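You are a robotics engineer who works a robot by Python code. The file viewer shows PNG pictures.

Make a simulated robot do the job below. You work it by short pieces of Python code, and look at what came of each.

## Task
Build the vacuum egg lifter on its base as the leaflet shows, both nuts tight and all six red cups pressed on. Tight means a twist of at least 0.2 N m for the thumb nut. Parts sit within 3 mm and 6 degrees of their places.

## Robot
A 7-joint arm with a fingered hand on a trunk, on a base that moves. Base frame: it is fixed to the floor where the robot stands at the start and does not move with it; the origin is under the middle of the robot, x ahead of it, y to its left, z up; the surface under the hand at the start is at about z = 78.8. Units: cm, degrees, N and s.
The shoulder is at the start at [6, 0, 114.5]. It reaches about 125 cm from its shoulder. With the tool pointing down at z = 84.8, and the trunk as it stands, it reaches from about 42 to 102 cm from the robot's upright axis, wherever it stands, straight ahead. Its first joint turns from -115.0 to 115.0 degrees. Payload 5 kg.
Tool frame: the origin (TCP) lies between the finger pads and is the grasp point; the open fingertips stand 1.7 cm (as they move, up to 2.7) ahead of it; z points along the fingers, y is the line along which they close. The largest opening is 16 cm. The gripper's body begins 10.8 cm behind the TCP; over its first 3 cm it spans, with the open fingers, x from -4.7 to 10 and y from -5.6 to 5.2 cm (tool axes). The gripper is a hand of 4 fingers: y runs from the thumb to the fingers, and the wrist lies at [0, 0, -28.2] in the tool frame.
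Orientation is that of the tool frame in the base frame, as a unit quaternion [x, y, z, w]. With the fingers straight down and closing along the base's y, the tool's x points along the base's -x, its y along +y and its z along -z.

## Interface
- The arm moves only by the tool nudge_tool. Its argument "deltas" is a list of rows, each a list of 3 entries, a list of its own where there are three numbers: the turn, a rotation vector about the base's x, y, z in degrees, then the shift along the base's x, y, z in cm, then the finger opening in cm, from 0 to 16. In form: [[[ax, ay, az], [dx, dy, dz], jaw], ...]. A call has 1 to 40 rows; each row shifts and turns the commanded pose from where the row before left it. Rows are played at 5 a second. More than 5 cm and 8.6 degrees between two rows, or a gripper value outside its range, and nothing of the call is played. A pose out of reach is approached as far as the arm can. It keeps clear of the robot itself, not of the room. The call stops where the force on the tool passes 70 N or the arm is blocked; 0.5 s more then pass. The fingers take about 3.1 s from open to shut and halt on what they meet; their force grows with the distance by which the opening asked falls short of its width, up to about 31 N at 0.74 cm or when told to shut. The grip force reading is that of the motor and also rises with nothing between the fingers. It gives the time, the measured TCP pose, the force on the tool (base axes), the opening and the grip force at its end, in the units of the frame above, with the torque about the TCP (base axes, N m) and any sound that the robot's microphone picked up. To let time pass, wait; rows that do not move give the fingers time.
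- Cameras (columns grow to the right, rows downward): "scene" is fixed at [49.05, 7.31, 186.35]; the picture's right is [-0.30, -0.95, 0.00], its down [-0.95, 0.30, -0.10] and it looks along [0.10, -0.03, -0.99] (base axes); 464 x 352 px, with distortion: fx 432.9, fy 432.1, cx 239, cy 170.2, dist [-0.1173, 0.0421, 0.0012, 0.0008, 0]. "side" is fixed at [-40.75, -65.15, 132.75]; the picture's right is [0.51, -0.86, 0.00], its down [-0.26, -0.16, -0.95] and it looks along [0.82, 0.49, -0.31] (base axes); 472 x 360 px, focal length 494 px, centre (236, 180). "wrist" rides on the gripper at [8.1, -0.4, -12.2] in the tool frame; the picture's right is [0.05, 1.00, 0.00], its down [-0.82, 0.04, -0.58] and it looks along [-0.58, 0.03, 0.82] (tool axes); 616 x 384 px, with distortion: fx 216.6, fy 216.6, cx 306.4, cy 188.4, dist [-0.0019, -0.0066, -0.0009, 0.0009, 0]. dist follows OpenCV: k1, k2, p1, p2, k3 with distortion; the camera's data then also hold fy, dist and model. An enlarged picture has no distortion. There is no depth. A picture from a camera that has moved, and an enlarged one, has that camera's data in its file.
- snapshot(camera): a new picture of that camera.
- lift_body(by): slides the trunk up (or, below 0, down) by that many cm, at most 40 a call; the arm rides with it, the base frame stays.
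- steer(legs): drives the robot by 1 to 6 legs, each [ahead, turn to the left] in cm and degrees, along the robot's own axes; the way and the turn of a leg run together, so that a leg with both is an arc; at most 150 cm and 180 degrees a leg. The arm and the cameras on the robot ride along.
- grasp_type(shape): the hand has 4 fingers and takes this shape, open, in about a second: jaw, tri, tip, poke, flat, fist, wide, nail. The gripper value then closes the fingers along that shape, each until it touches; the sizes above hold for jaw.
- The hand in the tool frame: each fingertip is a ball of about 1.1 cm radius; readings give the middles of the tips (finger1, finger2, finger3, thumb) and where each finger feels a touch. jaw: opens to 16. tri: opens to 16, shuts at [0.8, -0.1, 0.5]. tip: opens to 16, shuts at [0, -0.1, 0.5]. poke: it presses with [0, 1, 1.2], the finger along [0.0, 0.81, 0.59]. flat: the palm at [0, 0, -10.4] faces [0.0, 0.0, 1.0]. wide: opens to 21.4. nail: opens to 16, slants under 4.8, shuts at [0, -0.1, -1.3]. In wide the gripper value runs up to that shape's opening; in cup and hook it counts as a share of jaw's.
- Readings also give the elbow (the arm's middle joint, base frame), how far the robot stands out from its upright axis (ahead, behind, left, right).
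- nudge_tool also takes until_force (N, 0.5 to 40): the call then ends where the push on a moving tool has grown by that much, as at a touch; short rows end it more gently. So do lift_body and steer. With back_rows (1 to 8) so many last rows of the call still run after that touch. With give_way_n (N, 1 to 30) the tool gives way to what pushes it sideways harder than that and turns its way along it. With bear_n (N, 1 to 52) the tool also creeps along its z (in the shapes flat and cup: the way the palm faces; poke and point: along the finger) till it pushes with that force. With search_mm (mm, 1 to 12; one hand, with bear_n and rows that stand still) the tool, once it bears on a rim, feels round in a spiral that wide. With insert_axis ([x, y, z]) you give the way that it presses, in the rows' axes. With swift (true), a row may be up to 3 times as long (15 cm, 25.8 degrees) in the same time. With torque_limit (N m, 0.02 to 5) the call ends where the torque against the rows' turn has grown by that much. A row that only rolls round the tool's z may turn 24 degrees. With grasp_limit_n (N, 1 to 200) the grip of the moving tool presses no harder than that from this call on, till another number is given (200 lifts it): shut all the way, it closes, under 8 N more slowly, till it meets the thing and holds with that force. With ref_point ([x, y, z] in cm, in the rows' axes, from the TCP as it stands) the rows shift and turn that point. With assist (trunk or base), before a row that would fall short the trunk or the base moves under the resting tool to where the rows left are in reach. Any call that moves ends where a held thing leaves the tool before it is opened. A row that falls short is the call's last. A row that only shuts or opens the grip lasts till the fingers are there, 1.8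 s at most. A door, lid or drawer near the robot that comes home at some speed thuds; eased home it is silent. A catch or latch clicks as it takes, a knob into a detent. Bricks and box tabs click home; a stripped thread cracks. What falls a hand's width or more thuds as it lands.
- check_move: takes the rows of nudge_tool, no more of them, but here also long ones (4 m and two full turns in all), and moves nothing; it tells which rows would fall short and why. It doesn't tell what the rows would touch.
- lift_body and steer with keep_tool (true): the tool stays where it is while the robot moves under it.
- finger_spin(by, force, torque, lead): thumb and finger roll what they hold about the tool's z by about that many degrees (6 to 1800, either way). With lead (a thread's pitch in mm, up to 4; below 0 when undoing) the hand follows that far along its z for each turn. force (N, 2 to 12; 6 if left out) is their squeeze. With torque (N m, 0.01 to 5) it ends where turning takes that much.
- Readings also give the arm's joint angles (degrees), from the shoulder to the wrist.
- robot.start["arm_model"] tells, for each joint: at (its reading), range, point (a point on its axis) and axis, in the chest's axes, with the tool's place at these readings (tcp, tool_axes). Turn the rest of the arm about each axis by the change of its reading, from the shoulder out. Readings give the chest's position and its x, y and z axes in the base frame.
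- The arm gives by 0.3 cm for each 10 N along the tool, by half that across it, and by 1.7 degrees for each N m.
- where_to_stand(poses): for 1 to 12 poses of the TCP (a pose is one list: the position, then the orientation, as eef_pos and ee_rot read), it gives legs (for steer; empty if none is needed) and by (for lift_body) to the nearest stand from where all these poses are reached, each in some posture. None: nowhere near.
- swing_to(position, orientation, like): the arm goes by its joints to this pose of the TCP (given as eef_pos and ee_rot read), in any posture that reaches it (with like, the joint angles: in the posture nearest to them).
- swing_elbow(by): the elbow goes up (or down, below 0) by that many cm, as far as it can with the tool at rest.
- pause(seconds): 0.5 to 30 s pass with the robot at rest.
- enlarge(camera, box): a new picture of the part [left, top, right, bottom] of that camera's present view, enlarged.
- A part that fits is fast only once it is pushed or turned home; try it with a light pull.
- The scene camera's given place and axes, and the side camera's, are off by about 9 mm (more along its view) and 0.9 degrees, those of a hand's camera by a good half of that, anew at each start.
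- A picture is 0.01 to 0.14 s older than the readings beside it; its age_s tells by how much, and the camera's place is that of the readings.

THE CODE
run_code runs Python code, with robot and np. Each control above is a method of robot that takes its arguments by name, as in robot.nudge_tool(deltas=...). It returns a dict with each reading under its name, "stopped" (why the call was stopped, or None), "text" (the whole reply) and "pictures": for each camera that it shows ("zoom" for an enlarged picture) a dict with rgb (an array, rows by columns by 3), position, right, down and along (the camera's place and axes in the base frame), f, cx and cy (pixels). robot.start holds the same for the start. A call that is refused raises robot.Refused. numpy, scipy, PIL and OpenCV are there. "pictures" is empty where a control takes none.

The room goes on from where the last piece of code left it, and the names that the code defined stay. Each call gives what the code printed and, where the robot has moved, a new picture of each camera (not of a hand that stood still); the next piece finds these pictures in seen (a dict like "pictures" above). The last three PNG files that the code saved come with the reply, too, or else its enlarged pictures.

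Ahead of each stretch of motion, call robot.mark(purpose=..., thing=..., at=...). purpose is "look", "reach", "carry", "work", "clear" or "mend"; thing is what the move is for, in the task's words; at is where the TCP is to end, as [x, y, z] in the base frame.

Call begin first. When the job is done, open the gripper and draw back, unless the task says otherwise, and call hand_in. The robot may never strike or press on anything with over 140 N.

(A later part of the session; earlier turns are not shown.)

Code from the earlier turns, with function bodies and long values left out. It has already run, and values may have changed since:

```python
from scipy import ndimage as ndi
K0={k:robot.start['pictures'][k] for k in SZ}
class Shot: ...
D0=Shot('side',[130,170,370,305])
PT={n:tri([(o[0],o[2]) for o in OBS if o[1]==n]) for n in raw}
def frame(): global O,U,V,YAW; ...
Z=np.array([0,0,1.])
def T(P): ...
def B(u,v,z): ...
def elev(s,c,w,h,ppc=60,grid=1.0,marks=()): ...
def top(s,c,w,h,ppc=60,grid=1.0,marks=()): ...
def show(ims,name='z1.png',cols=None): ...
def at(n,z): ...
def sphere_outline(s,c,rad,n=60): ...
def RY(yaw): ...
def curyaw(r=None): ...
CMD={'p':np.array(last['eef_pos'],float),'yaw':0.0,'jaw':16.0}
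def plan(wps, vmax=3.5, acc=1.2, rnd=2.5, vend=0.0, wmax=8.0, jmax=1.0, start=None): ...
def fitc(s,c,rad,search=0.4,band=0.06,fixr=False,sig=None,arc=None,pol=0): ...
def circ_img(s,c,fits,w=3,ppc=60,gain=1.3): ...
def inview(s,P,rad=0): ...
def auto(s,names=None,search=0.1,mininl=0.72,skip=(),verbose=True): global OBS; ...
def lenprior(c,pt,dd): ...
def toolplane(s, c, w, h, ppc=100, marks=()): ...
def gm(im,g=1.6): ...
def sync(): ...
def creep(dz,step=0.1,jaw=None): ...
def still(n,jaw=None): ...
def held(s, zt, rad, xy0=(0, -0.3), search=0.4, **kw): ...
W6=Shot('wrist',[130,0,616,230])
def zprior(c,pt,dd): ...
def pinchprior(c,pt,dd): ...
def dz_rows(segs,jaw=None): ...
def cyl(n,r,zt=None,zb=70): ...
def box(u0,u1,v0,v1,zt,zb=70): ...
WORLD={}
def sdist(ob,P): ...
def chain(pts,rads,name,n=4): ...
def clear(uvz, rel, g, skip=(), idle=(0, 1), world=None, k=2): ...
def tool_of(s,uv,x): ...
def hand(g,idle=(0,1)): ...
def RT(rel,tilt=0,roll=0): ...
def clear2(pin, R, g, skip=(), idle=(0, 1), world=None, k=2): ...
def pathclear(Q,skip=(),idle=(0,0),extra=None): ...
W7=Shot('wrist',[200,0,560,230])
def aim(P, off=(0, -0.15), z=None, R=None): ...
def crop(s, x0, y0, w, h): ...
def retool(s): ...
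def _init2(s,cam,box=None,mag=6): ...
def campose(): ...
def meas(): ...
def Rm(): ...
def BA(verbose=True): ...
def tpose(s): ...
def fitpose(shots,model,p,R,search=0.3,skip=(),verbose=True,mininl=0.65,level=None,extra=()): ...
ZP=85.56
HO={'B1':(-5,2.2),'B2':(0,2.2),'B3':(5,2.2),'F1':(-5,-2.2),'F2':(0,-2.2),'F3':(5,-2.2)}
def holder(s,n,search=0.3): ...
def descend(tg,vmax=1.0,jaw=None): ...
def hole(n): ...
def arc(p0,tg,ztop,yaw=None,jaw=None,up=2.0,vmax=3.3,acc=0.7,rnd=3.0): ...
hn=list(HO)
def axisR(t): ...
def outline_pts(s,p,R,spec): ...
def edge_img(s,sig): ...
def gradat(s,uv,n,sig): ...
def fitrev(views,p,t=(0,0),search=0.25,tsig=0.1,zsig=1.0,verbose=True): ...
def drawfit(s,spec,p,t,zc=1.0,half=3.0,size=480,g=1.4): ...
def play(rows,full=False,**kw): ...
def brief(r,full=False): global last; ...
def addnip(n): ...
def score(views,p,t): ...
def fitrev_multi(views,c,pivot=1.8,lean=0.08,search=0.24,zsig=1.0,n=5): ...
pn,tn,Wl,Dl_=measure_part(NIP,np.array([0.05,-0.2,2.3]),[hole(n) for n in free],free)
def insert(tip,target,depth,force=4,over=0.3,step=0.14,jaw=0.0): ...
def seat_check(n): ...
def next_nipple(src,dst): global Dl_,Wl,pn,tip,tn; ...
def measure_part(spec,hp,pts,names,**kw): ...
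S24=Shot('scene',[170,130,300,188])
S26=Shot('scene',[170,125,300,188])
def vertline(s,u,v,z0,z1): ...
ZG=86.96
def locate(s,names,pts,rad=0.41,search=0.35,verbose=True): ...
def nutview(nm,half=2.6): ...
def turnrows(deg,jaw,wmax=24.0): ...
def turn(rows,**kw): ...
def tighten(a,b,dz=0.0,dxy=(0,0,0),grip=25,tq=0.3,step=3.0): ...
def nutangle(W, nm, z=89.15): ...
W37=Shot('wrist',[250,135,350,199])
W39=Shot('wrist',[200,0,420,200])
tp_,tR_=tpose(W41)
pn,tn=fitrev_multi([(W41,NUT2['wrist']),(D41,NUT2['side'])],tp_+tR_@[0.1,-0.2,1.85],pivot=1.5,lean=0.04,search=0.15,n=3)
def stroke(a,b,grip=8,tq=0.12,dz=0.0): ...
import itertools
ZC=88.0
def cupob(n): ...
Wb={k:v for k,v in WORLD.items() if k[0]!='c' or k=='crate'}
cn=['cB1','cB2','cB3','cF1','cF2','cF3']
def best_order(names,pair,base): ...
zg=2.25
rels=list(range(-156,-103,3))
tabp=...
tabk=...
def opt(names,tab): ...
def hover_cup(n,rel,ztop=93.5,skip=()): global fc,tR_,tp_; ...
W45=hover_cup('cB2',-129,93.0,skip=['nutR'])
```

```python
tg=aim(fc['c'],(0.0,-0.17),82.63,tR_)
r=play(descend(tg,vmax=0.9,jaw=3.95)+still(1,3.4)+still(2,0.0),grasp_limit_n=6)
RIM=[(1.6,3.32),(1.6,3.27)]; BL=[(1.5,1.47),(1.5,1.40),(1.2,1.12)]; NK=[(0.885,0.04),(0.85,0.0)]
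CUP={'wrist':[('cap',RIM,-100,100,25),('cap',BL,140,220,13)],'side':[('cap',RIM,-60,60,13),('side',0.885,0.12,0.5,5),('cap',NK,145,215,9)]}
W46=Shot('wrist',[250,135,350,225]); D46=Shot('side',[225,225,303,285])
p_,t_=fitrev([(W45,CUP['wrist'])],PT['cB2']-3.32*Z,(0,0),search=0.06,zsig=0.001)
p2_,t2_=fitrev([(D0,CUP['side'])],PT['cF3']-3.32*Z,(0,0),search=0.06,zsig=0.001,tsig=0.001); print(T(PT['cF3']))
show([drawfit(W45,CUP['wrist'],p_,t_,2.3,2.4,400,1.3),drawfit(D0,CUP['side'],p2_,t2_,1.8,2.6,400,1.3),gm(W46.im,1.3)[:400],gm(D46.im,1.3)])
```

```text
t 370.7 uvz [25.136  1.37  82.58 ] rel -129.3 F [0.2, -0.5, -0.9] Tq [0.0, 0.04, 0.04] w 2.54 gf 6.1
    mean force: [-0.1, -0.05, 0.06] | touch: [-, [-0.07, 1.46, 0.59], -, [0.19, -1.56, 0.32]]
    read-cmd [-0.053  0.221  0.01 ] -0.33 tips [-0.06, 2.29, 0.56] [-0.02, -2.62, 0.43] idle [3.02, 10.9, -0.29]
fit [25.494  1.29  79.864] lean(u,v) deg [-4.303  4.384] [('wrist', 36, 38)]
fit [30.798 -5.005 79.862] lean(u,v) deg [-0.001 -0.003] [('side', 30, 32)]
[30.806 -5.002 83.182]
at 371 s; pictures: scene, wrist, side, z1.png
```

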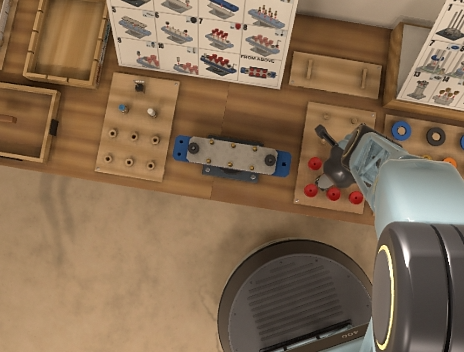

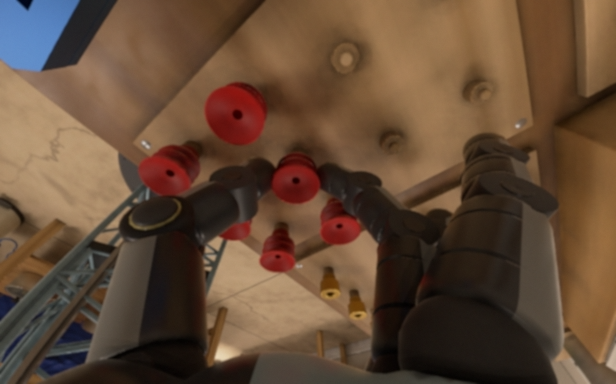

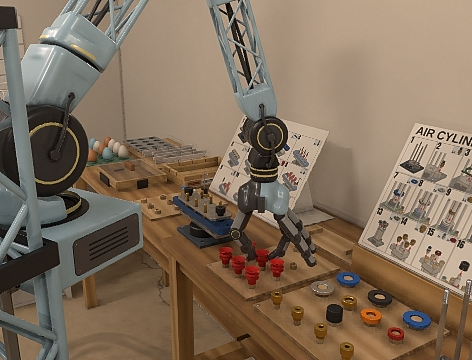

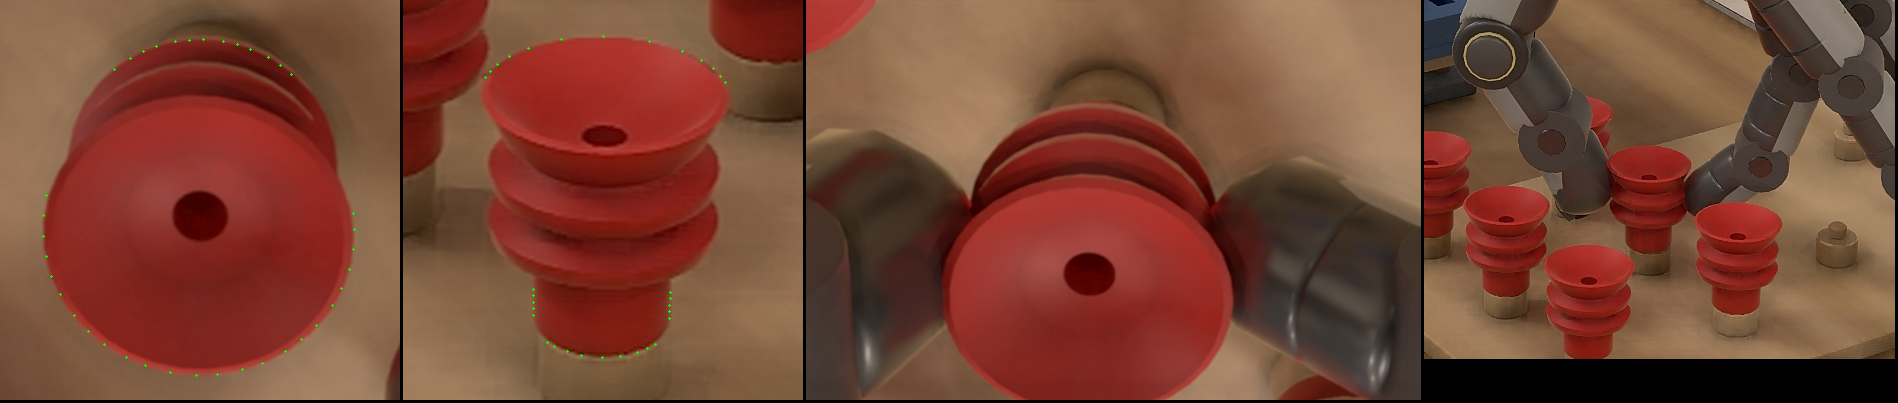

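```python
for s,n in ((W45,'cB2'),(W7,'cB3'),(W7,'cB2'),(W6,'cB1'),(W39,'cB2')):
    f=fitc(s,PT[n],1.6,search=0.3); c=f['c']; d=s.pose()[0]-c; a=np.degrees(np.arctan2(d[1],d[0])); el=np.degrees(np.arctan2(np.hypot(d[0],d[1]),d[2]))
    e=d*[1,1,0]; e/=np.linalg.norm(e)
    rr=np.arange(0.9,2.2,0.005); P=c-1.83*Z+rr[:,None]*e; v=np.sqrt(s.sample(P[None]).astype(float)[0]+4); g=np.linalg.norm(ndi.gaussian_filter1d(v,3,axis=0,order=1),axis=1)
    pk=[(round(rr[i],2),round(g[i],2)) for i in range(1,len(g)-1) if g[i]>g[i-1] and g[i]>=g[i+1] and g[i]>0.03]
    h=fitc(s,c-0.6*Z,0.3,search=0.1)
    print(n,round(el,1),round(f['r'],3),pk,'hole off along view',round((h['c']-c)@e,3),round(h['r'],3))
```

```text
cB2 27.6 1.593 [(np.float64(0.92), np.float64(0.03)), (np.float64(1.02), np.float64(0.11)), (np.float64(1.1), np.float64(0.07)), (np.float64(1.16), np.float64(0.23)), (np.float64(1.22), np.float64(0.47)), (np.float64(1.27), np.float64(0.05)), (np.float64(1.34), np.float64(0.1)), (np.float64(1.37), np.float64(0.1)), (np.float64(1.46), np.float64(0.34)), (np.float64(1.51), np.float64(0.25)), (np.float64(1.62), np.float64(0.13)), (np.float64(1.68), np.float64(0.23)), (np.float64(1.81), np.float64(0.07))] hole off along view -0.009 0.29
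cB3 15.2 1.593 [(np.float64(1.12), np.float64(0.03)), (np.float64(1.18), np.float64(0.49)), (np.float64(1.3), np.float64(0.19)), (np.float64(1.43), np.float64(0.05)), (np.float64(1.49), np.float64(0.32)), (np.float64(1.55), np.float64(0.05)), (np.float64(1.66), np.float64(0.05))] hole off along view -0.001 0.295
cB2 31.0 1.593 [(np.float64(0.94), np.float64(0.04)), (np.float64(1.1), np.float64(0.12)), (np.float64(1.14), np.float64(0.08)), (np.float64(1.18), np.float64(0.08)), (np.float64(1.34), np.float64(0.04)), (np.float64(1.45), np.float64(0.07)), (np.float64(1.52), np.float64(0.26)), (np.float64(1.76), np.float64(0.08)), (np.float64(1.81), np.float64(0.06)), (np.float64(1.87), np.float64(0.22)), (np.float64(2.17), np.float64(0.03))] hole off along view -0.004 0.293
cB1 34.2 1.599 [(np.float64(1.0), np.float64(0.13)), (np.float64(1.06), np.float64(0.09)), (np.float64(1.37), np.float64(0.05)), (np.float64(1.43), np.float64(0.07)), (np.float64(1.47), np.float64(0.12)), (np.float64(1.54), np.float64(0.23)), (np.float64(1.65), np.float64(0.25)), (np.float64(1.99), np.float64(0.05)), (np.float64(2.06), np.float64(0.09)), (np.float64(2.16), np.float64(0.08))] hole off along view -0.009 0.288
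cB2 29.8 1.596 [(np.float64(0.92), np.float64(0.11)), (np.float64(1.0), np.float64(0.05)), (np.float64(1.14), np.float64(0.21)), (np.float64(1.2), np.float64(0.49)), (np.float64(1.26), np.float64(0.09)), (np.float64(1.36), np.float64(0.12)), (np.float64(1.47), np.float64(0.32)), (np.float64(1.52), np.float64(0.25)), (np.float64(1.64), np.float64(0.04)), (np.float64(1.71), np.float64(0.08)), (np.float64(1.77), np.float64(0.13)), (np.float64(1.9), np.float64(0.06)), (np.float64(1.99), np.float64(0.07))] hole off along view -0.009 0.293
at 371 s; pictures: none, as the robot has not moved
```

```python
RIM=[(1.595,3.32)]; BL=[(1.49,1.49)]; HL=[(0.293,2.72)]
CUP={'wrist':[('cap',RIM,-100,100,25),('cap',BL,145,215,11),('cap',HL,-170,170,18)],'side':[('cap',RIM,-60,60,13),('side',0.885,0.12,0.5,5),('cap',NK,145,215,9)]}
for s,n in ((W45,'cB2'),(W7,'cB3'),(W39,'cB2')): fitrev([(s,CUP['wrist'])],fitc(s,PT[n],1.6,search=0.3)['c']-3.32*Z,(0,0),search=0.0,zsig=0.001)
def ntop(n): return hole(n)+3.6*Z
def measure_cup(dst,hp=(0,-0.17,2.75),side=True):
    global pn,tn,tp_,tR_,Wl,Dl_
    Wl=Shot('wrist',[170,0,440,260]); free=[n for n in hn if 'cup'+n not in WORLD and n!=dst]
    on=[n for n in hn if 'cup'+n in WORLD]
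    locate(Wl,['^'+n for n in free]+['rim'+n for n in on]+['nutL','nutR'],[hole(n)+3.42*Z for n in free]+[CUPRIM[n] for n in on]+[NUTP['L'],NUTP['R']],[0.385]*len(free)+[1.595]*len(on)+[1.25]*2,search=0.3)
    tp_,tR_=tpose(Wl); c=tp_+tR_@np.array(hp)
    uv=(D0.projn(c+[0,0,0.8])*K0['side']['f']+[236,180]); Dl_=Shot('side',[uv[0]-39,uv[1]-30,uv[0]+39,uv[1]+29.9])
    pn,tn=fitrev_multi([(Wl,CUP['wrist']),(Dl_,CUP['side'])],c,pivot=2.25,lean=0.04,search=0.18,n=3)
    print('in tool',(pn-tp_)@tR_,'nipple top - cup foot',T(ntop(dst))-T(pn),'vision-cmd',tp_-CMD['p']); CMD['p']=tp_.copy()
    show([drawfit(Wl,CUP['wrist'],pn,tn,2.0,2.6,400,1.3),drawfit(Dl_,CUP['side'],pn,tn,0.9,3,400,1.3)])
def carry_cup(src,dst,rel,ztop=95.3):
    WORLD.pop(src)
    robot.mark(purpose='carry',thing='red cup',at=list(hole(dst)*[1,1,0]+[0,0,90.75]))
    p0=CMD['p'].copy(); Rr=RY(YAW+rel).as_matrix(); tg=aim(hole(dst),(0,-0.17),92.6,Rr)
    a=p0.copy(); a[2]=ztop; b=tg.copy(); b[2]=ztop
    rows,Q=plan([(a,),(b,YAW+rel),(tg,)],vmax=3.5,acc=0.6,rnd=2.0,wmax=8.3)
    Q2=Q.copy(); Q2[:,4]=2.8; pc=pathclear(Q2,idle=(0,1),skip=['h'+dst]); print(len(rows),pc[0]); assert pc[0][0][0]>0.1
    r=play(rows); assert not r['stopped']
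CUPRIM={}; NUTP={'L':B(-8.8,-0.02,89.15),'R':B(8.8,-0.02,89.15)}
carry_cup('cB2','B1',-111,94.0)
measure_cup('B1')
```

```text
fit [25.375  1.399 79.864] lean(u,v) deg [-1.512  1.9  ] [('wrist', 54, 54)]
fit [30.782  1.513 79.866] lean(u,v) deg [ 0.383 -0.33 ] [('wrist', 54, 54)]
fit [25.327  1.344 79.864] lean(u,v) deg [-0.857  1.134] [('wrist', 38, 54)]
19 ((1.36, 'cB1', 'thumb'), array([25.4,  1.6, 82.8]))
t 374.8 uvz [-5.208  2.145 92.55 ] rel -111.3 F [-1.0, 0.4, -0.5] Tq [0.03, -0.03, -0.01] w 2.53 gf 6.1
    touch: [-, [-0.1, 1.45, 0.6], -, [0.09, -1.48, 0.26]]
    read-cmd [-0.05   0.26  -0.029] -0.27 tips [-0.06, 2.29, 0.56] [-0.02, -2.62, 0.43] idle [3.05, 9.34, 0.42]
locate [('^B2', 2.3), ('nutL', 0.4)] [ 0.049 -0.124  0.013] [ 0.026 -0.015  0.341]
fit [-5.027  2.164 89.827] lean(u,v) deg [1.079 0.336] [('wrist', 47, 54), ('side', 25, 32)]
in tool [-0.067 -0.228  2.777] nipple top - cup foot [ 0.027  0.056 -0.662] vision-cmd [0.032 0.05  0.005]
at 375 s; pictures: scene, wrist, side, z1.png
```

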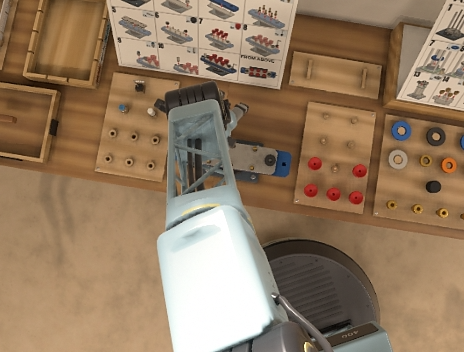

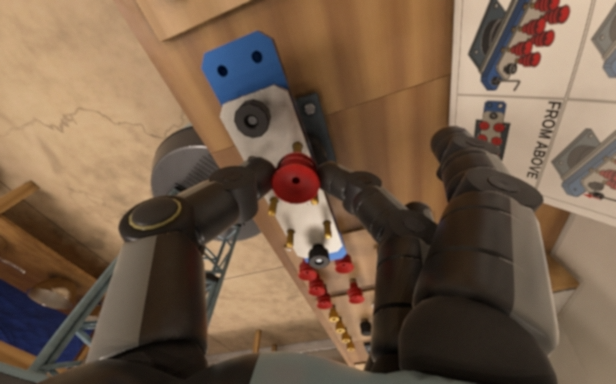

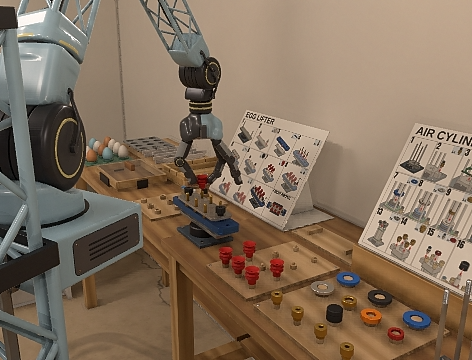

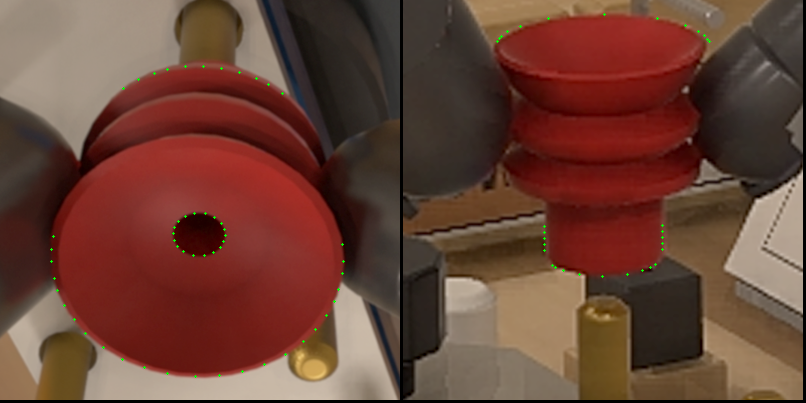

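```python
def leanbias(s,n):
    c=fitc(s,PT[n],1.595,search=0.3)['c']; p,t=fitrev([(s,CUP['wrist'])],c-3.32*Z,(0,0),search=0.0,zsig=0.001,verbose=False)
    e=(s.pose()[0]-c)[:2]; e/=np.linalg.norm(e); return round(np.degrees(t@e),2)
for r_,zb,zh in ((1.49,1.49,2.72),(1.47,1.49,2.72),(1.47,1.49,2.735),(1.46,1.49,2.735)):
    BL=[(r_,zb)]; HL=[(0.293,zh)]; CUP['wrist']=[('cap',RIM,-100,100,25),('cap',BL,145,215,11),('cap',HL,-170,170,18)]
    print(r_,zh,[leanbias(s,n) for s,n in ((W45,'cB2'),(W46,'cB2'),(W7,'cB3'),(W39,'cB2'))])
BL=[(1.465,1.49)]; HL=[(0.293,2.735)]; CUP['wrist']=[('cap',RIM,-100,100,25),('cap',BL,145,215,11),('cap',HL,-170,170,18)]
EP={'Ef':B(-12.3,0.02-1.5,ZP),'Eb':B(-12.3,0.02+1.5,ZP)}
for k in EP:
    f=fitc(S24,EP[k],0.41,search=0.15) or fitc(S26,EP[k],0.41,search=0.15); f2=fitc(S26,EP[k],0.41,search=0.15); print(k,T(f2['c']),f2['inl'])
S47=Shot('scene',[240,135,300,188]); f=fitc(S47,NUTP['R'],1.25,search=0.15); print('nutR',T(f['c']),f['inl'])
f=fitc(W37,NUTP['L'],1.25,search=0.3); print(f['r'])
def measure_cup(dst,hp=(0,-0.17,2.75),side=True):
    global pn,tn,tp_,tR_,Wl,Dl_
    Wl=Shot('wrist',[170,0,440,280]); free=[n for n in hn if 'cup'+n not in WORLD and n!=dst]
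    on=[n for n in hn if 'cup'+n in WORLD]
    locate(Wl,['^'+n for n in free]+['rim'+n for n in on]+['Ef','Eb','*'+dst],[hole(n)+3.42*Z for n in free]+[CUPRIM[n] for n in on]+[EP['Ef'],EP['Eb'],hole(dst)*[1,1,0]+ZG*Z],[0.385]*len(free)+[1.595]*len(on)+[0.41]*2+[0.485],search=0.3)
    tp_,tR_=tpose(Wl); c=tp_+tR_@np.array(hp)
    uv=(D0.projn(c+[0,0,0.8])*K0['side']['f']+[236,180]); Dl_=Shot('side',[uv[0]-39,uv[1]-30,uv[0]+39,uv[1]+29.9])
    pn,tn=fitrev_multi([(Wl,CUP['wrist']),(Dl_,CUP['side'])],c,pivot=2.25,lean=0.04,search=0.18,n=3)
    print('in tool',(pn-tp_)@tR_,'nipple top - cup foot',T(ntop(dst))-T(pn),'vision-cmd',tp_-CMD['p']); CMD['p']=tp_.copy()
    show([drawfit(Wl,CUP['wrist'],pn,tn,2.0,2.6,400,1.3),drawfit(Dl_,CUP['side'],pn,tn,0.9,3,400,1.3),gm(top(Wl,hole(dst)*[1,1,0]+ZG*Z,2,2,200,0.5,[hole(dst)*[1,1,0]+ZG*Z]),1.2)])
measure_cup('B1')
```

```text
1.49 2.72 [np.float64(2.39), np.float64(0.52), np.float64(0.51), np.float64(1.36)]
1.47 2.72 [np.float64(0.6), np.float64(-1.51), np.float64(-0.64), np.float64(-0.25)]
1.47 2.735 [np.float64(1.06), np.float64(-0.6), np.float64(-0.54), np.float64(0.36)]
1.46 2.735 [np.float64(0.24), np.float64(-1.71), np.float64(-1.02), np.float64(-0.48)]
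Ef [-12.357  -1.484  85.56 ] 1.0
Eb [-12.355   1.517  85.56 ] 1.0
nutR [ 8.785 -0.029 89.15 ] 0.9305555555555556
1.2721824468492515
locate [('^B2', 1.8), ('Ef', 0.2), ('Eb', 0.8), ('*B1', 0.9)] [ 0.085 -0.175 -0.084] [-0.078 -0.001 -0.057]
fit [-5.061  2.184 89.8  ] lean(u,v) deg [1.3   1.415] [('wrist', 48, 54), ('side', 19, 32)]
in tool [-0.019 -0.285  2.707] nipple top - cup foot [ 0.061  0.036 -0.635] vision-cmd [ 0.035 -0.05  -0.097]
at 375 s; pictures: z1.png
```

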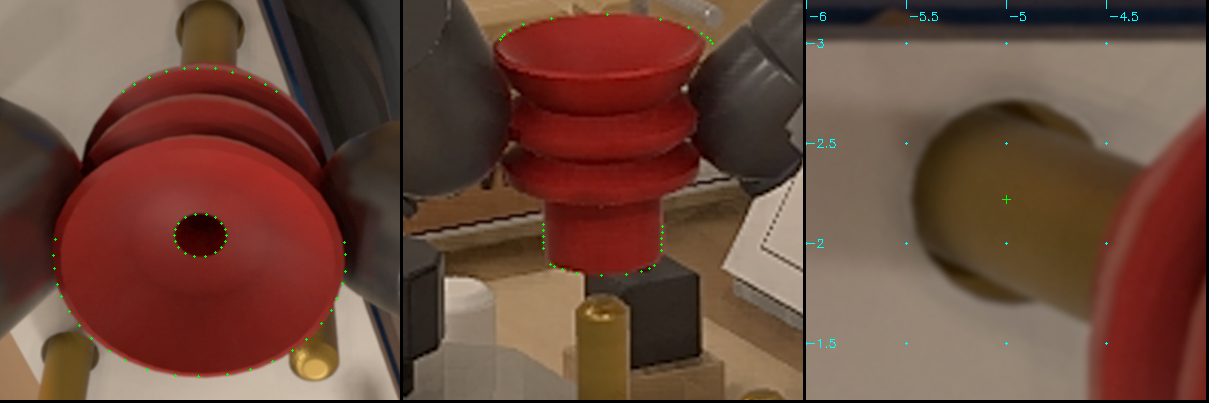

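```python
PB=B(-0.03,0.02,85.565); EP={'Ef':B(-12.345,-1.484,ZP),'Eb':B(-12.345,1.517,ZP)}; NTP=[hole(n)+3.42*Z for n in hn]
robot.mark(purpose='work',thing='red cup',at=list(hole('B1')*[1,1,0]+[0,0,90.75]))
d=0.04*U+0.015*V; z0=CMD['p'][2]; foot0=pn[2]
rows=[[[0,0,0],list(d+[0,0,-0.3]),0.0]]+creep(-2.2,0.12)
r=play(rows,until_force=5,grasp_limit_n=20); print('foot z',foot0-(z0-CMD['p'][2]))
def cupview(n,z=89.5,h=6):
    c=hole(n)*[1,1,0]+z*Z; uv=(D0.projn(c)*K0['side']['f']+[236,180]); D=Shot('side',[uv[0]-39,uv[1]-30,uv[0]+39,uv[1]+29.9])
    return gm(elev(D,c,5,h,90,0.5,[ntop(n),hole(n)*[1,1,0]+ZG*Z]),1.4)
show(cupview('B1'))
```

```text
t 379.1 uvz [-5.19   2.087 90.59 ] rel -111.2 F [0.5, -0.1, 1.3] Tq [0.02, 0.0, 0.02] w 2.52 gf 20.0
    touch: [-, [-0.13, 1.36, 0.53], -, [0.1, -1.52, 0.31]] | heard: snap | stopped in row 19: the force on the tool changed by as much as was asked; the commanded pose now lies on the row's line, as far along as the tool got
    read-cmd [-0.15   0.288  0.   ] -0.31 tips [-0.05, 2.21, 0.56] [0.04, -2.49, 0.35] idle [3.1, 9.5, 0.48]
foot z 87.96133909642488
at 379 s; pictures: scene, wrist, side, z1.png
```

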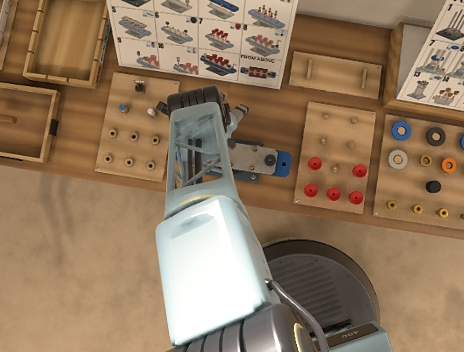

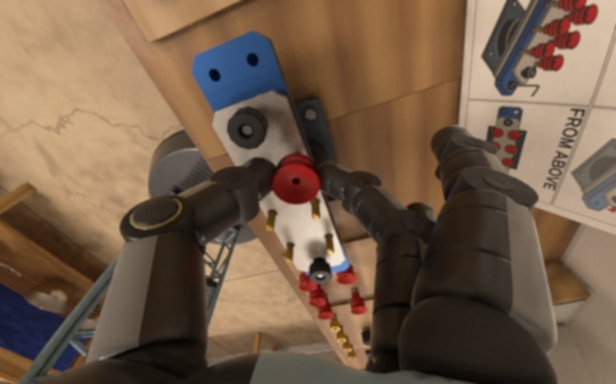

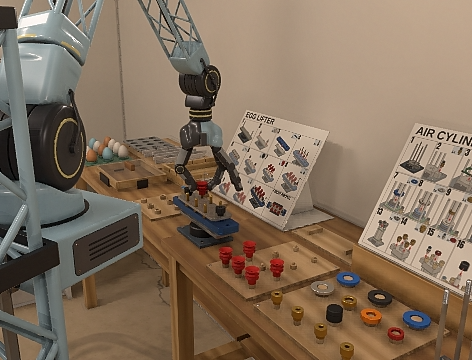

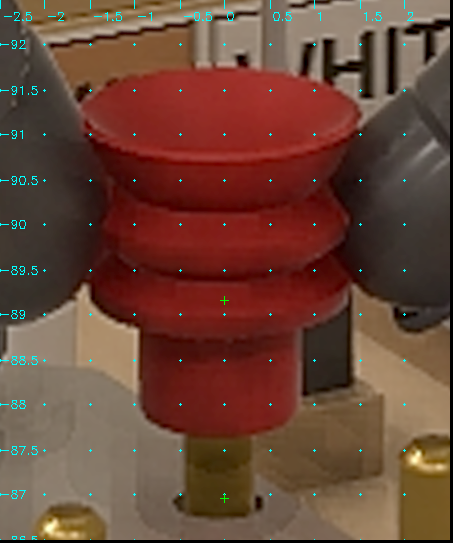

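```python
z0=CMD['p'][2]
r=play(creep(-0.7,0.1),until_force=12); print('sank',z0-CMD['p'][2]); a=cupview('B1')
z0=CMD['p'][2]
r=play(creep(0.8,0.08),until_force=4.0); print('rose',CMD['p'][2]-z0); show([a,cupview('B1')])
```

```text
t 381.0 uvz [-5.194  2.096 90.57 ] rel -111.3 F [-0.1, 0.3, 2.6] Tq [0.05, 0.02, -0.03] w 2.54 gf 20.3
    touch: [-, [-0.12, 1.45, 0.5], -, [0.09, -1.48, 0.4]] | stopped in row 7: the force on the tool changed by as much as was asked; the commanded pose now lies on the row's line, as far along as the tool got
    read-cmd [-0.145  0.285  0.   ] -0.31 tips [-0.05, 2.21, 0.56] [0.04, -2.51, 0.28] idle [3.1, 9.5, 0.48]
sank 0.026201223122441775
t 382.6 uvz [-5.181  2.092 90.6  ] rel -111.2 F [-0.6, 0.1, 0.4] Tq [-0.01, 0.06, -0.02] w 2.52 gf 20.2
    touch: [-, [-0.04, 1.38, 0.5], -, [0.1, -1.51, 0.34]] | stopped in row 5: the force on the tool changed by as much as was asked; the commanded pose now lies on the row's line, as far along as the tool got
    read-cmd [-0.153  0.272  0.   ] -0.31 tips [-0.05, 2.21, 0.56] [-0.05, -2.53, 0.4] idle [3.1, 9.5, 0.48]
rose 0.03582397362663414
at 383 s; pictures: scene, wrist, side, z1.png
```

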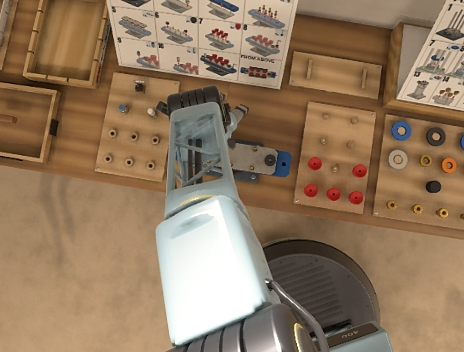

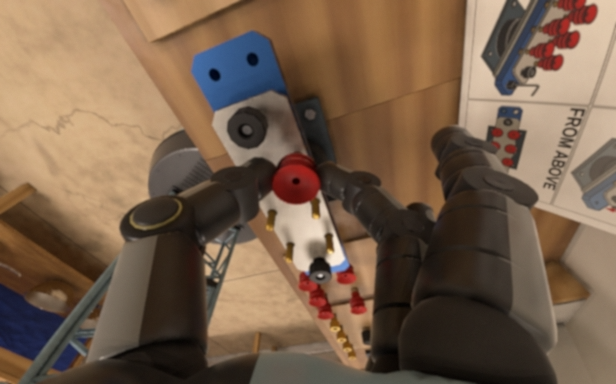

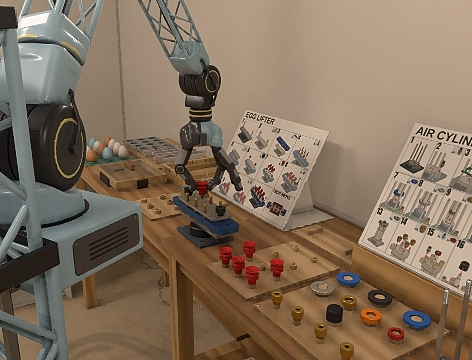

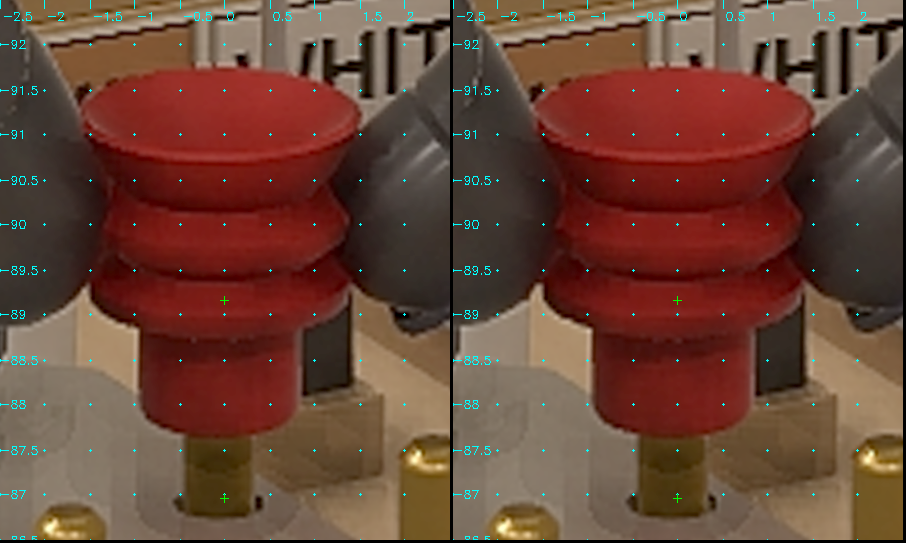

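```python
def choose(dstrel):
    left=[k for k in cn if k in WORLD]; best=[]
    for n in left:
        for rel in range(-156,-103,3):
            c=clear((*T(PT[n])[:2],82.63),rel,3.95,skip=[n],k=1)[0][0]; best.append((min(c,0.9)-0.004*abs(rel-dstrel),n,rel,c))
    return max(best)[1:]
def next_cup(prev,dst,rel,ztop=94.2):
    CUPRIM[prev]=hole(prev)*[1,1,0]+91.27*Z
    robot.mark(purpose='clear',thing='red cup',at=list(CMD['p']+[0,0,3.5]))
    play(still(1,3.3)); WORLD['cup'+prev]=cupob(prev)
    src,prel,c=choose(rel); print('next',src,prel,c)
    hover_cup(src,prel,94.3,skip=['cup'+prev,'h'+prev])
    tg=aim(fc['c'],(0.0,-0.17),82.63,tR_)
    r=play(descend(tg,vmax=0.9,jaw=3.95)+still(1,3.4)+still(2,0.0),grasp_limit_n=6)
    assert 2.2<r['width']<2.9 and not r['stopped']
    carry_cup(src,dst,rel,ztop); measure_cup(dst)
def press_cup(dst,d=None):
    robot.mark(purpose='work',thing='red cup',at=list(hole(dst)*[1,1,0]+[0,0,90.7]))
    d=(ntop(dst)-pn)*[1,1,0] if d is None else d; z0=CMD['p'][2]; foot0=pn[2]; gap=pn[2]-ntop(dst)[2]
    rows=[[[0,0,0],list(d+[0,0,-(gap-0.3)]),0.0]]+creep(-1.2,0.2)+creep(-0.9,0.11)
    r=play(rows,until_force=8,grasp_limit_n=20); fz=foot0-(z0-CMD['p'][2]); print('foot z',fz); show(cupview(dst),'z2.png')
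    return 'snap' in r['text'] and abs(fz-87.95)<0.25
next_cup('B1','F1',-150)
```

```text
t 383.9 uvz [-5.133  2.195 90.58 ] rel -111.1 F [0.9, -0.7, 0.8] Tq [0.01, 0.01, 0.01] w 3.23 gf 0.1
    mean force: [0.33, 0.07, 0.25]
    read-cmd [-0.149  0.148 -0.055] -0.34 tips [0.04, 2.64, 0.56] [-0.02, -2.89, 0.35] idle [2.97, 10.51, 0.03]
next cF3 -135 0.94
18 ((0.75, 'nutL', 'thumb'), array([-4.9,  2.5, 91. ])) at grip [(0.94, 'cF2', 'thumb')]
t 388.0 uvz [30.736 -5.211 86.27 ] rel -135.1 F [-0.1, -0.2, -1.2] Tq [0.01, 0.03, -0.01] w 3.54 gf 0.0
    read-cmd [-0.213  0.195 -0.033] -0.10 tips [0.0, 2.84, 0.75] [0.0, -2.97, 0.4] idle [2.95, 12.41, -1.52]
locate [('cB3', 0.1), ('cF2', 0.2), ('cF3', 0.2)] [ 0.098 -0.066  0.014] [-0.008 -0.012 -0.016]
cup in tool [ 0.119 -0.098  3.095] 1.591 0.97 vision-cmd [-0.13   0.023 -0.023]
t 391.1 uvz [30.573 -5.092 82.55 ] rel -135.0 F [0.4, 0.4, -0.6] Tq [0.01, 0.05, -0.02] w 2.74 gf 6.8
    mean force: [0.32, 0.04, 0.03] | touch: [-, [0.04, 1.39, 0.57], -, [0.05, -1.59, 0.22]]
    read-cmd [-0.028  0.201 -0.059] -0.07 tips [-0.03, 2.33, 0.56] [-0.01, -2.63, 0.32] idle [2.98, 10.82, -0.15]
21 ((1.05, 'cF2', 'thumb'), array([30.9, -4.9, 82.8]))
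t 395.6 uvz [-5.232 -2.283 92.66 ] rel -150.4 F [0.4, -0.5, -0.1] Tq [-0.01, 0.01, 0.03] w 2.75 gf 5.9
    touch: [-, [0.04, 1.45, 0.57], -, [0.0, -1.64, 0.27]]
    read-cmd [-0.024  0.258  0.068] -0.42 tips [-0.03, 2.33, 0.56] [-0.01, -2.63, 0.32] idle [3.11, 9.53, 0.53]
locate [('^B2', 1.0), ('^B3', 1.8), ('rimB1', 1.4), ('Ef', 0.2), ('Eb', 0.6), ('*F1', 2.1)] [ 0.146 -0.006  0.009] [-0.103 -0.134 -0.029]
fit [-5.227 -2.208 89.953] lean(u,v) deg [0.304 1.331] [('wrist', 51, 54), ('side', 24, 32)]
in tool [-0.046 -0.257  2.73 ] nipple top - cup foot [ 0.197  0.028 -0.788] vision-cmd [0.104 0.114 0.085]
at 396 s; pictures: scene, wrist, side, z1.png
```

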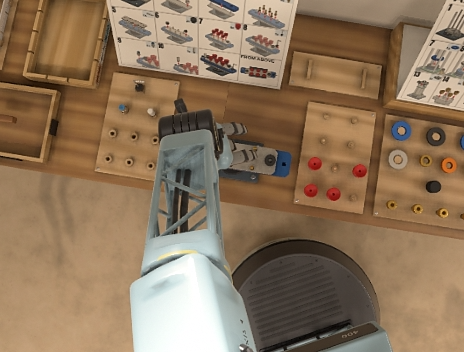

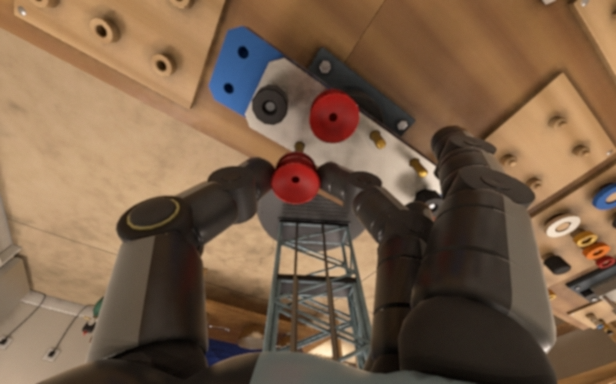

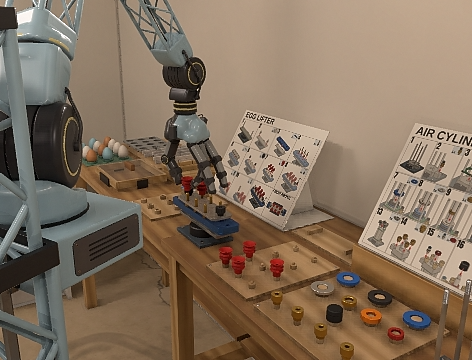

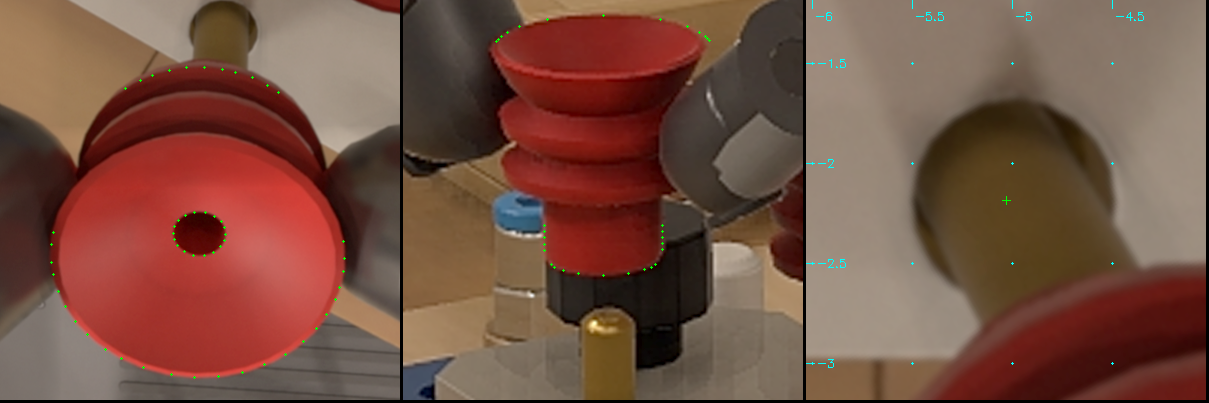

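```python
ok=press_cup('F1',0.22*U-0.02*V); print(ok)
BL=[(1.48,1.49)]; CUP['wrist']=[('cap',RIM,-100,100,25),('cap',BL,145,215,11),('cap',HL,-170,170,18)]
if ok: next_cup('F1','F3',-108)
```

```text
t 399.1 uvz [-5.038 -2.397 90.55 ] rel -150.4 F [0.0, 0.1, 1.9] Tq [-0.01, 0.0, 0.03] w 2.73 gf 19.6
    touch: [-, [0.13, 1.42, 0.49], -, [-0.11, -1.52, 0.31]] | heard: snap | stopped in row 15: the force on the tool changed by as much as was asked; the commanded pose now lies on the row's line, as far along as the tool got
    read-cmd [-0.225  0.207  0.   ] -0.31 tips [-0.09, 2.26, 0.63] [-0.05, -2.49, 0.37] idle [2.95, 9.49, 0.3]
foot z 87.78395320318265
True
t 400.1 uvz [-5.038 -2.397 90.5  ] rel -150.3 F [-0.7, 0.1, 0.6] Tq [0.0, -0.03, 0.03] w 3.14 gf 0.2
    mean force: [0.24, 0.39, 1.56] | touch: [-, -, -, [0.01, -1.48, 0.34]]
    read-cmd [-0.226  0.21  -0.049] -0.31 tips [-0.03, 2.53, 0.59] [0.01, -2.77, 0.39] idle [2.95, 9.57, 0.43]
next cB3 -108 2.03
18 ((1.17, 'cupB1', 'finger'), array([-4.8, -2.1, 90.8])) at grip [(2.04, 'ringG', 'idle')]
t 404.0 uvz [30.751  1.297 86.41 ] rel -108.3 F [0.4, 0.0, -0.2] Tq [0.01, 0.01, 0.01] w 3.39 gf 0.1
    read-cmd [-0.184  0.124  0.047] -0.29 tips [0.03, 2.85, 0.63] [0.02, -3.04, 0.41] idle [3.0, 12.43, -1.48]
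locate [('cB3', 0.0)] [ 0.028 -0.004 -0.009] [-0.001 -0.003 -0.   ]
cup in tool [ 0.044 -0.103  3.088] 1.587 0.76 vision-cmd [-0.082  0.002 -0.025]
t 407.2 uvz [30.572  1.554 82.72 ] rel -108.3 F [1.3, -0.8, 0.8] Tq [0.01, -0.03, -0.01] w 2.63 gf 6.0
    mean force: [-0.03, 0.11, 0.23] | touch: [-, [-0.1, 1.43, 0.53], -, [0.13, -1.49, 0.34]]
    read-cmd [0.033 0.187 0.1  ] -0.35 tips [0.02, 2.35, 0.59] [0.07, -2.51, 0.43] idle [3.02, 10.66, -0.1]
18 ((2.11, 'hB3', 'finger'), array([ 5. , -2. , 92.6]))
t 411.4 uvz [ 4.791 -2.255 92.73 ] rel -108.3 F [-0.6, 0.0, -0.5] Tq [0.0, 0.01, 0.0] w 2.64 gf 5.9
    touch: [-, [-0.15, 1.48, 0.49], -, [0.1, -1.47, 0.38]]
    read-cmd [-0.098  0.195  0.142] -0.39 tips [0.02, 2.35, 0.59] [0.07, -2.51, 0.43] idle [3.07, 9.43, 0.37]
locate [('^B2', 1.6), ('^B3', 1.4), ('^F2', 1.2), ('*F3', 0.9)] [ 0.197 -0.046 -0.088] [ 0.017 -0.077 -0.014]
fit [ 4.897 -2.135 89.875] lean(u,v) deg [0.951 1.595] [('wrist', 46, 54), ('side', 24, 32)]
in tool [-0.03  -0.221  2.79 ] nipple top - cup foot [ 0.073 -0.045 -0.71 ] vision-cmd [0.105 0.028 0.067]
at 411 s; pictures: scene, wrist, side, z2.png, z1.png
```

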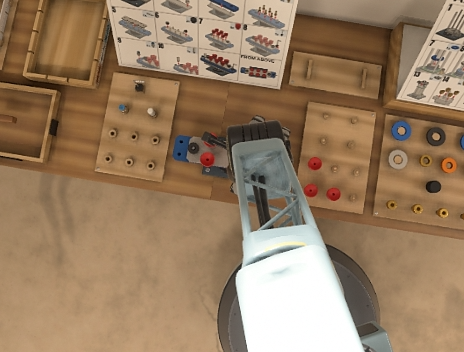

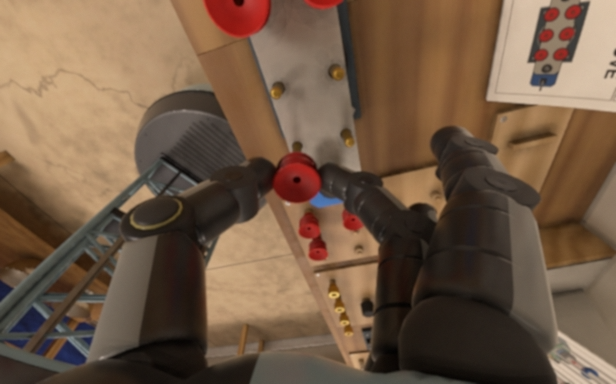

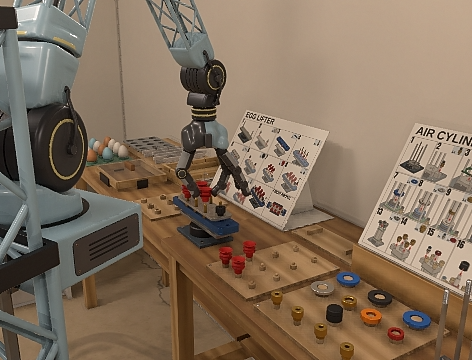

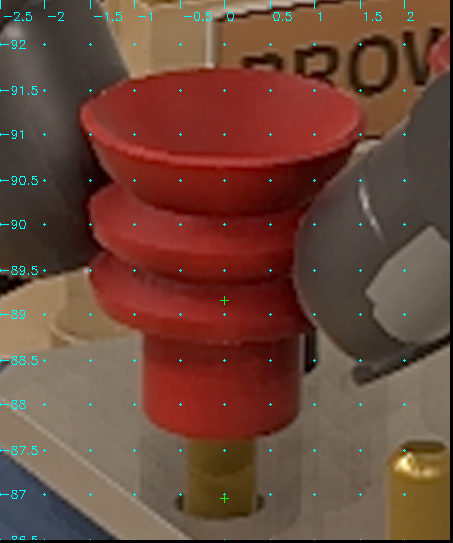

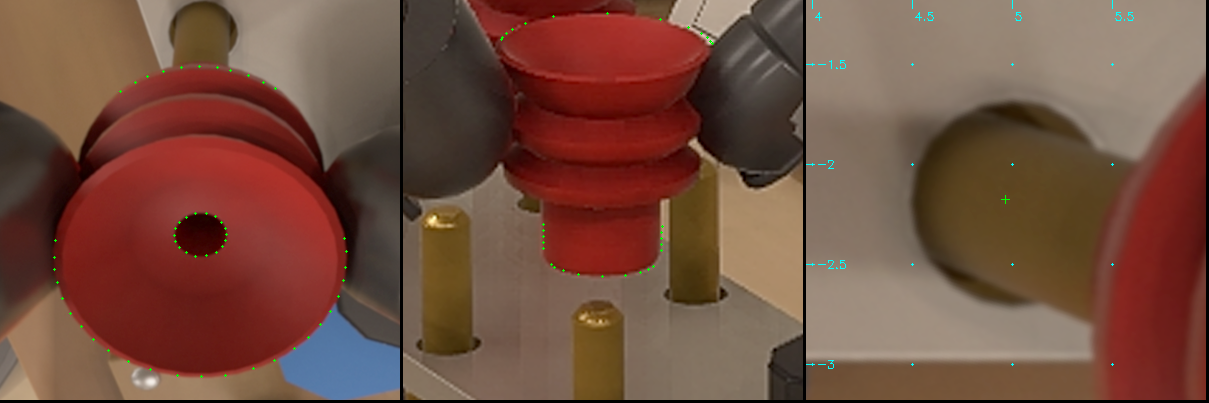

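```python
ok=press_cup('F3',0.05*U-0.075*V); print(ok)
if ok: next_cup('F3','B3',-153,94.6)
```

```text
t 415.0 uvz [ 4.782 -2.26  90.64 ] rel -108.3 F [0.9, 0.0, 2.7] Tq [-0.06, -0.04, -0.01] w 2.54 gf 20.0
    touch: [-, [-0.07, 1.5, 0.46], -, [0.02, -1.49, 0.26]] | heard: snap | stopped in row 15: the force on the tool changed by as much as was asked; the commanded pose now lies on the row's line, as far along as the tool got
    read-cmd [-0.085  0.213  0.   ] -0.28 tips [0.04, 2.2, 0.62] [0.04, -2.37, 0.47] idle [2.99, 9.54, 0.48]
foot z 87.82744892687242
True
t 416.3 uvz [ 4.805 -2.326 90.56 ] rel -108.3 F [-0.3, -0.2, -0.4] Tq [-0.03, -0.04, 0.02] w 3.22 gf 0.1
    mean force: [-0.09, 0.12, 1.57]
    read-cmd [-0.125  0.187 -0.058] -0.25 tips [0.01, 2.61, 0.56] [-0.01, -3.0, 0.37] idle [2.99, 10.26, 0.13]
next cF1 -138 0.92
12 ((0.67, 'hB3', 'finger'), array([ 5. , -2. , 90.9])) at grip [(0.92, 'cF2', 'finger')]
t 419.1 uvz [19.805 -5.225 86.21 ] rel -138.0 F [0.1, 0.1, 0.7] Tq [0.01, -0.02, 0.01] w 3.58 gf 0.1
    read-cmd [-0.222  0.141 -0.088] -0.07 tips [0.0, 2.93, 0.63] [-0.04, -3.03, 0.34] idle [2.95, 12.44, -1.5]
locate [('cB1', 0.3), ('cF1', 0.2)] [ 0.015 -0.059  0.019] [0.    0.009 0.039]
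cup in tool [ 0.201 -0.116  3.05 ] 1.591 0.94 vision-cmd [-0.199 -0.02  -0.067]
t 422.5 uvz [19.72  -4.954 82.7  ] rel -138.0 F [-0.3, -0.5, 0.4] Tq [-0.02, -0.02, 0.01] w 2.91 gf 6.4
    mean force: [-0.08, 0.01, 0.25] | touch: [-, [0.06, 1.35, 0.47], -, [-0.1, -1.47, 0.32]]
    read-cmd [0.034 0.108 0.082] -0.04 tips [0.0, 2.36, 0.62] [0.02, -2.61, 0.31] idle [3.0, 10.83, -0.13]
Traceback (most recent call last):
  File "code110", line 3, in <module>
    if ok: next_cup('F3','B3',-153,94.6)
           ~~~~~~~~^^^^^^^^^^^^^^^^^^^^^
  File "code108", line 16, in next_cup
    assert 2.2<r['width']<2.9 and not r['stopped']
           ^^^^^^^^^^^^^^^^^^^^^^^^^^^^^^^^^^^^^^^
AssertionError
at 422 s; pictures: scene, wrist, side, z2.png
```

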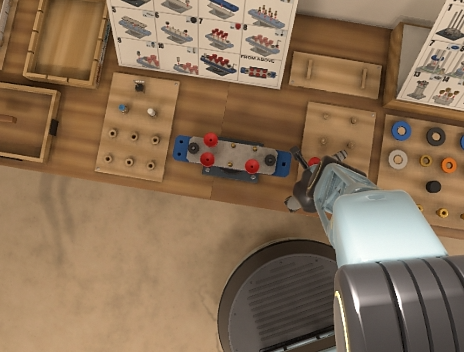

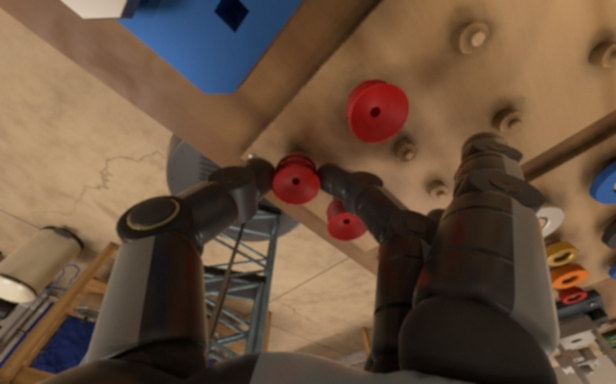

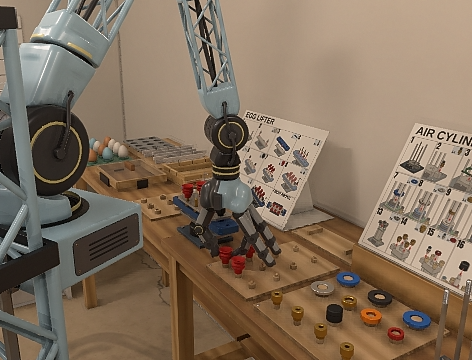

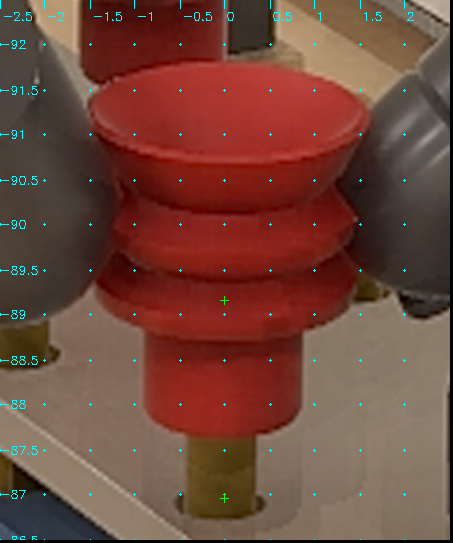

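```python
def next_cup(prev,dst,rel,ztop=94.2):
    CUPRIM[prev]=hole(prev)*[1,1,0]+91.27*Z
    robot.mark(purpose='clear',thing='red cup',at=list(CMD['p']+[0,0,3.5]))
    play(still(1,3.4)); WORLD['cup'+prev]=cupob(prev)
    src,prel,c=choose(rel); print('next',src,prel,c)
    hover_cup(src,prel,94.6,skip=['cup'+prev,'h'+prev])
    tg=aim(fc['c'],(0.0,-0.17),82.63,tR_)
    r=play(descend(tg,vmax=0.9,jaw=3.95)+still(1,3.4)+still(2,0.0),grasp_limit_n=6)
    assert 2.2<r['width']<3.1 and r['gripper_force']>4 and not r['stopped']
    carry_cup(src,dst,rel,ztop); measure_cup(dst)
carry_cup('cF1','B3',-153,95.0); measure_cup('B3')
```

```text
16 ((0.97, 'cF2', 'finger'), array([19.9, -4.9, 82.8]))
t 426.0 uvz [ 4.761  2.123 92.61 ] rel -153.3 F [0.2, 0.6, -0.3] Tq [-0.02, -0.01, 0.0] w 2.91 gf 6.2
    touch: [-, [-0.03, 1.51, 0.57], -, [-0.08, -1.52, 0.29]]
    read-cmd [0.021 0.27  0.025] -0.31 tips [0.0, 2.36, 0.62] [0.02, -2.61, 0.31] idle [3.06, 9.79, 0.38]
locate [('^B2', 1.3), ('*B3', 0.2)] [ 0.017 -0.097 -0.172] [-0.003 -0.006 -0.006]
fit [ 4.803  2.2   89.882] lean(u,v) deg [2.334 0.43 ] [('wrist', 39, 54), ('side', 25, 32)]
in tool [ 0.005 -0.295  2.586] nipple top - cup foot [ 0.167  0.02  -0.717] vision-cmd [ 0.048  0.043 -0.131]
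at 426 s; pictures: scene, wrist, side, z1.png
```

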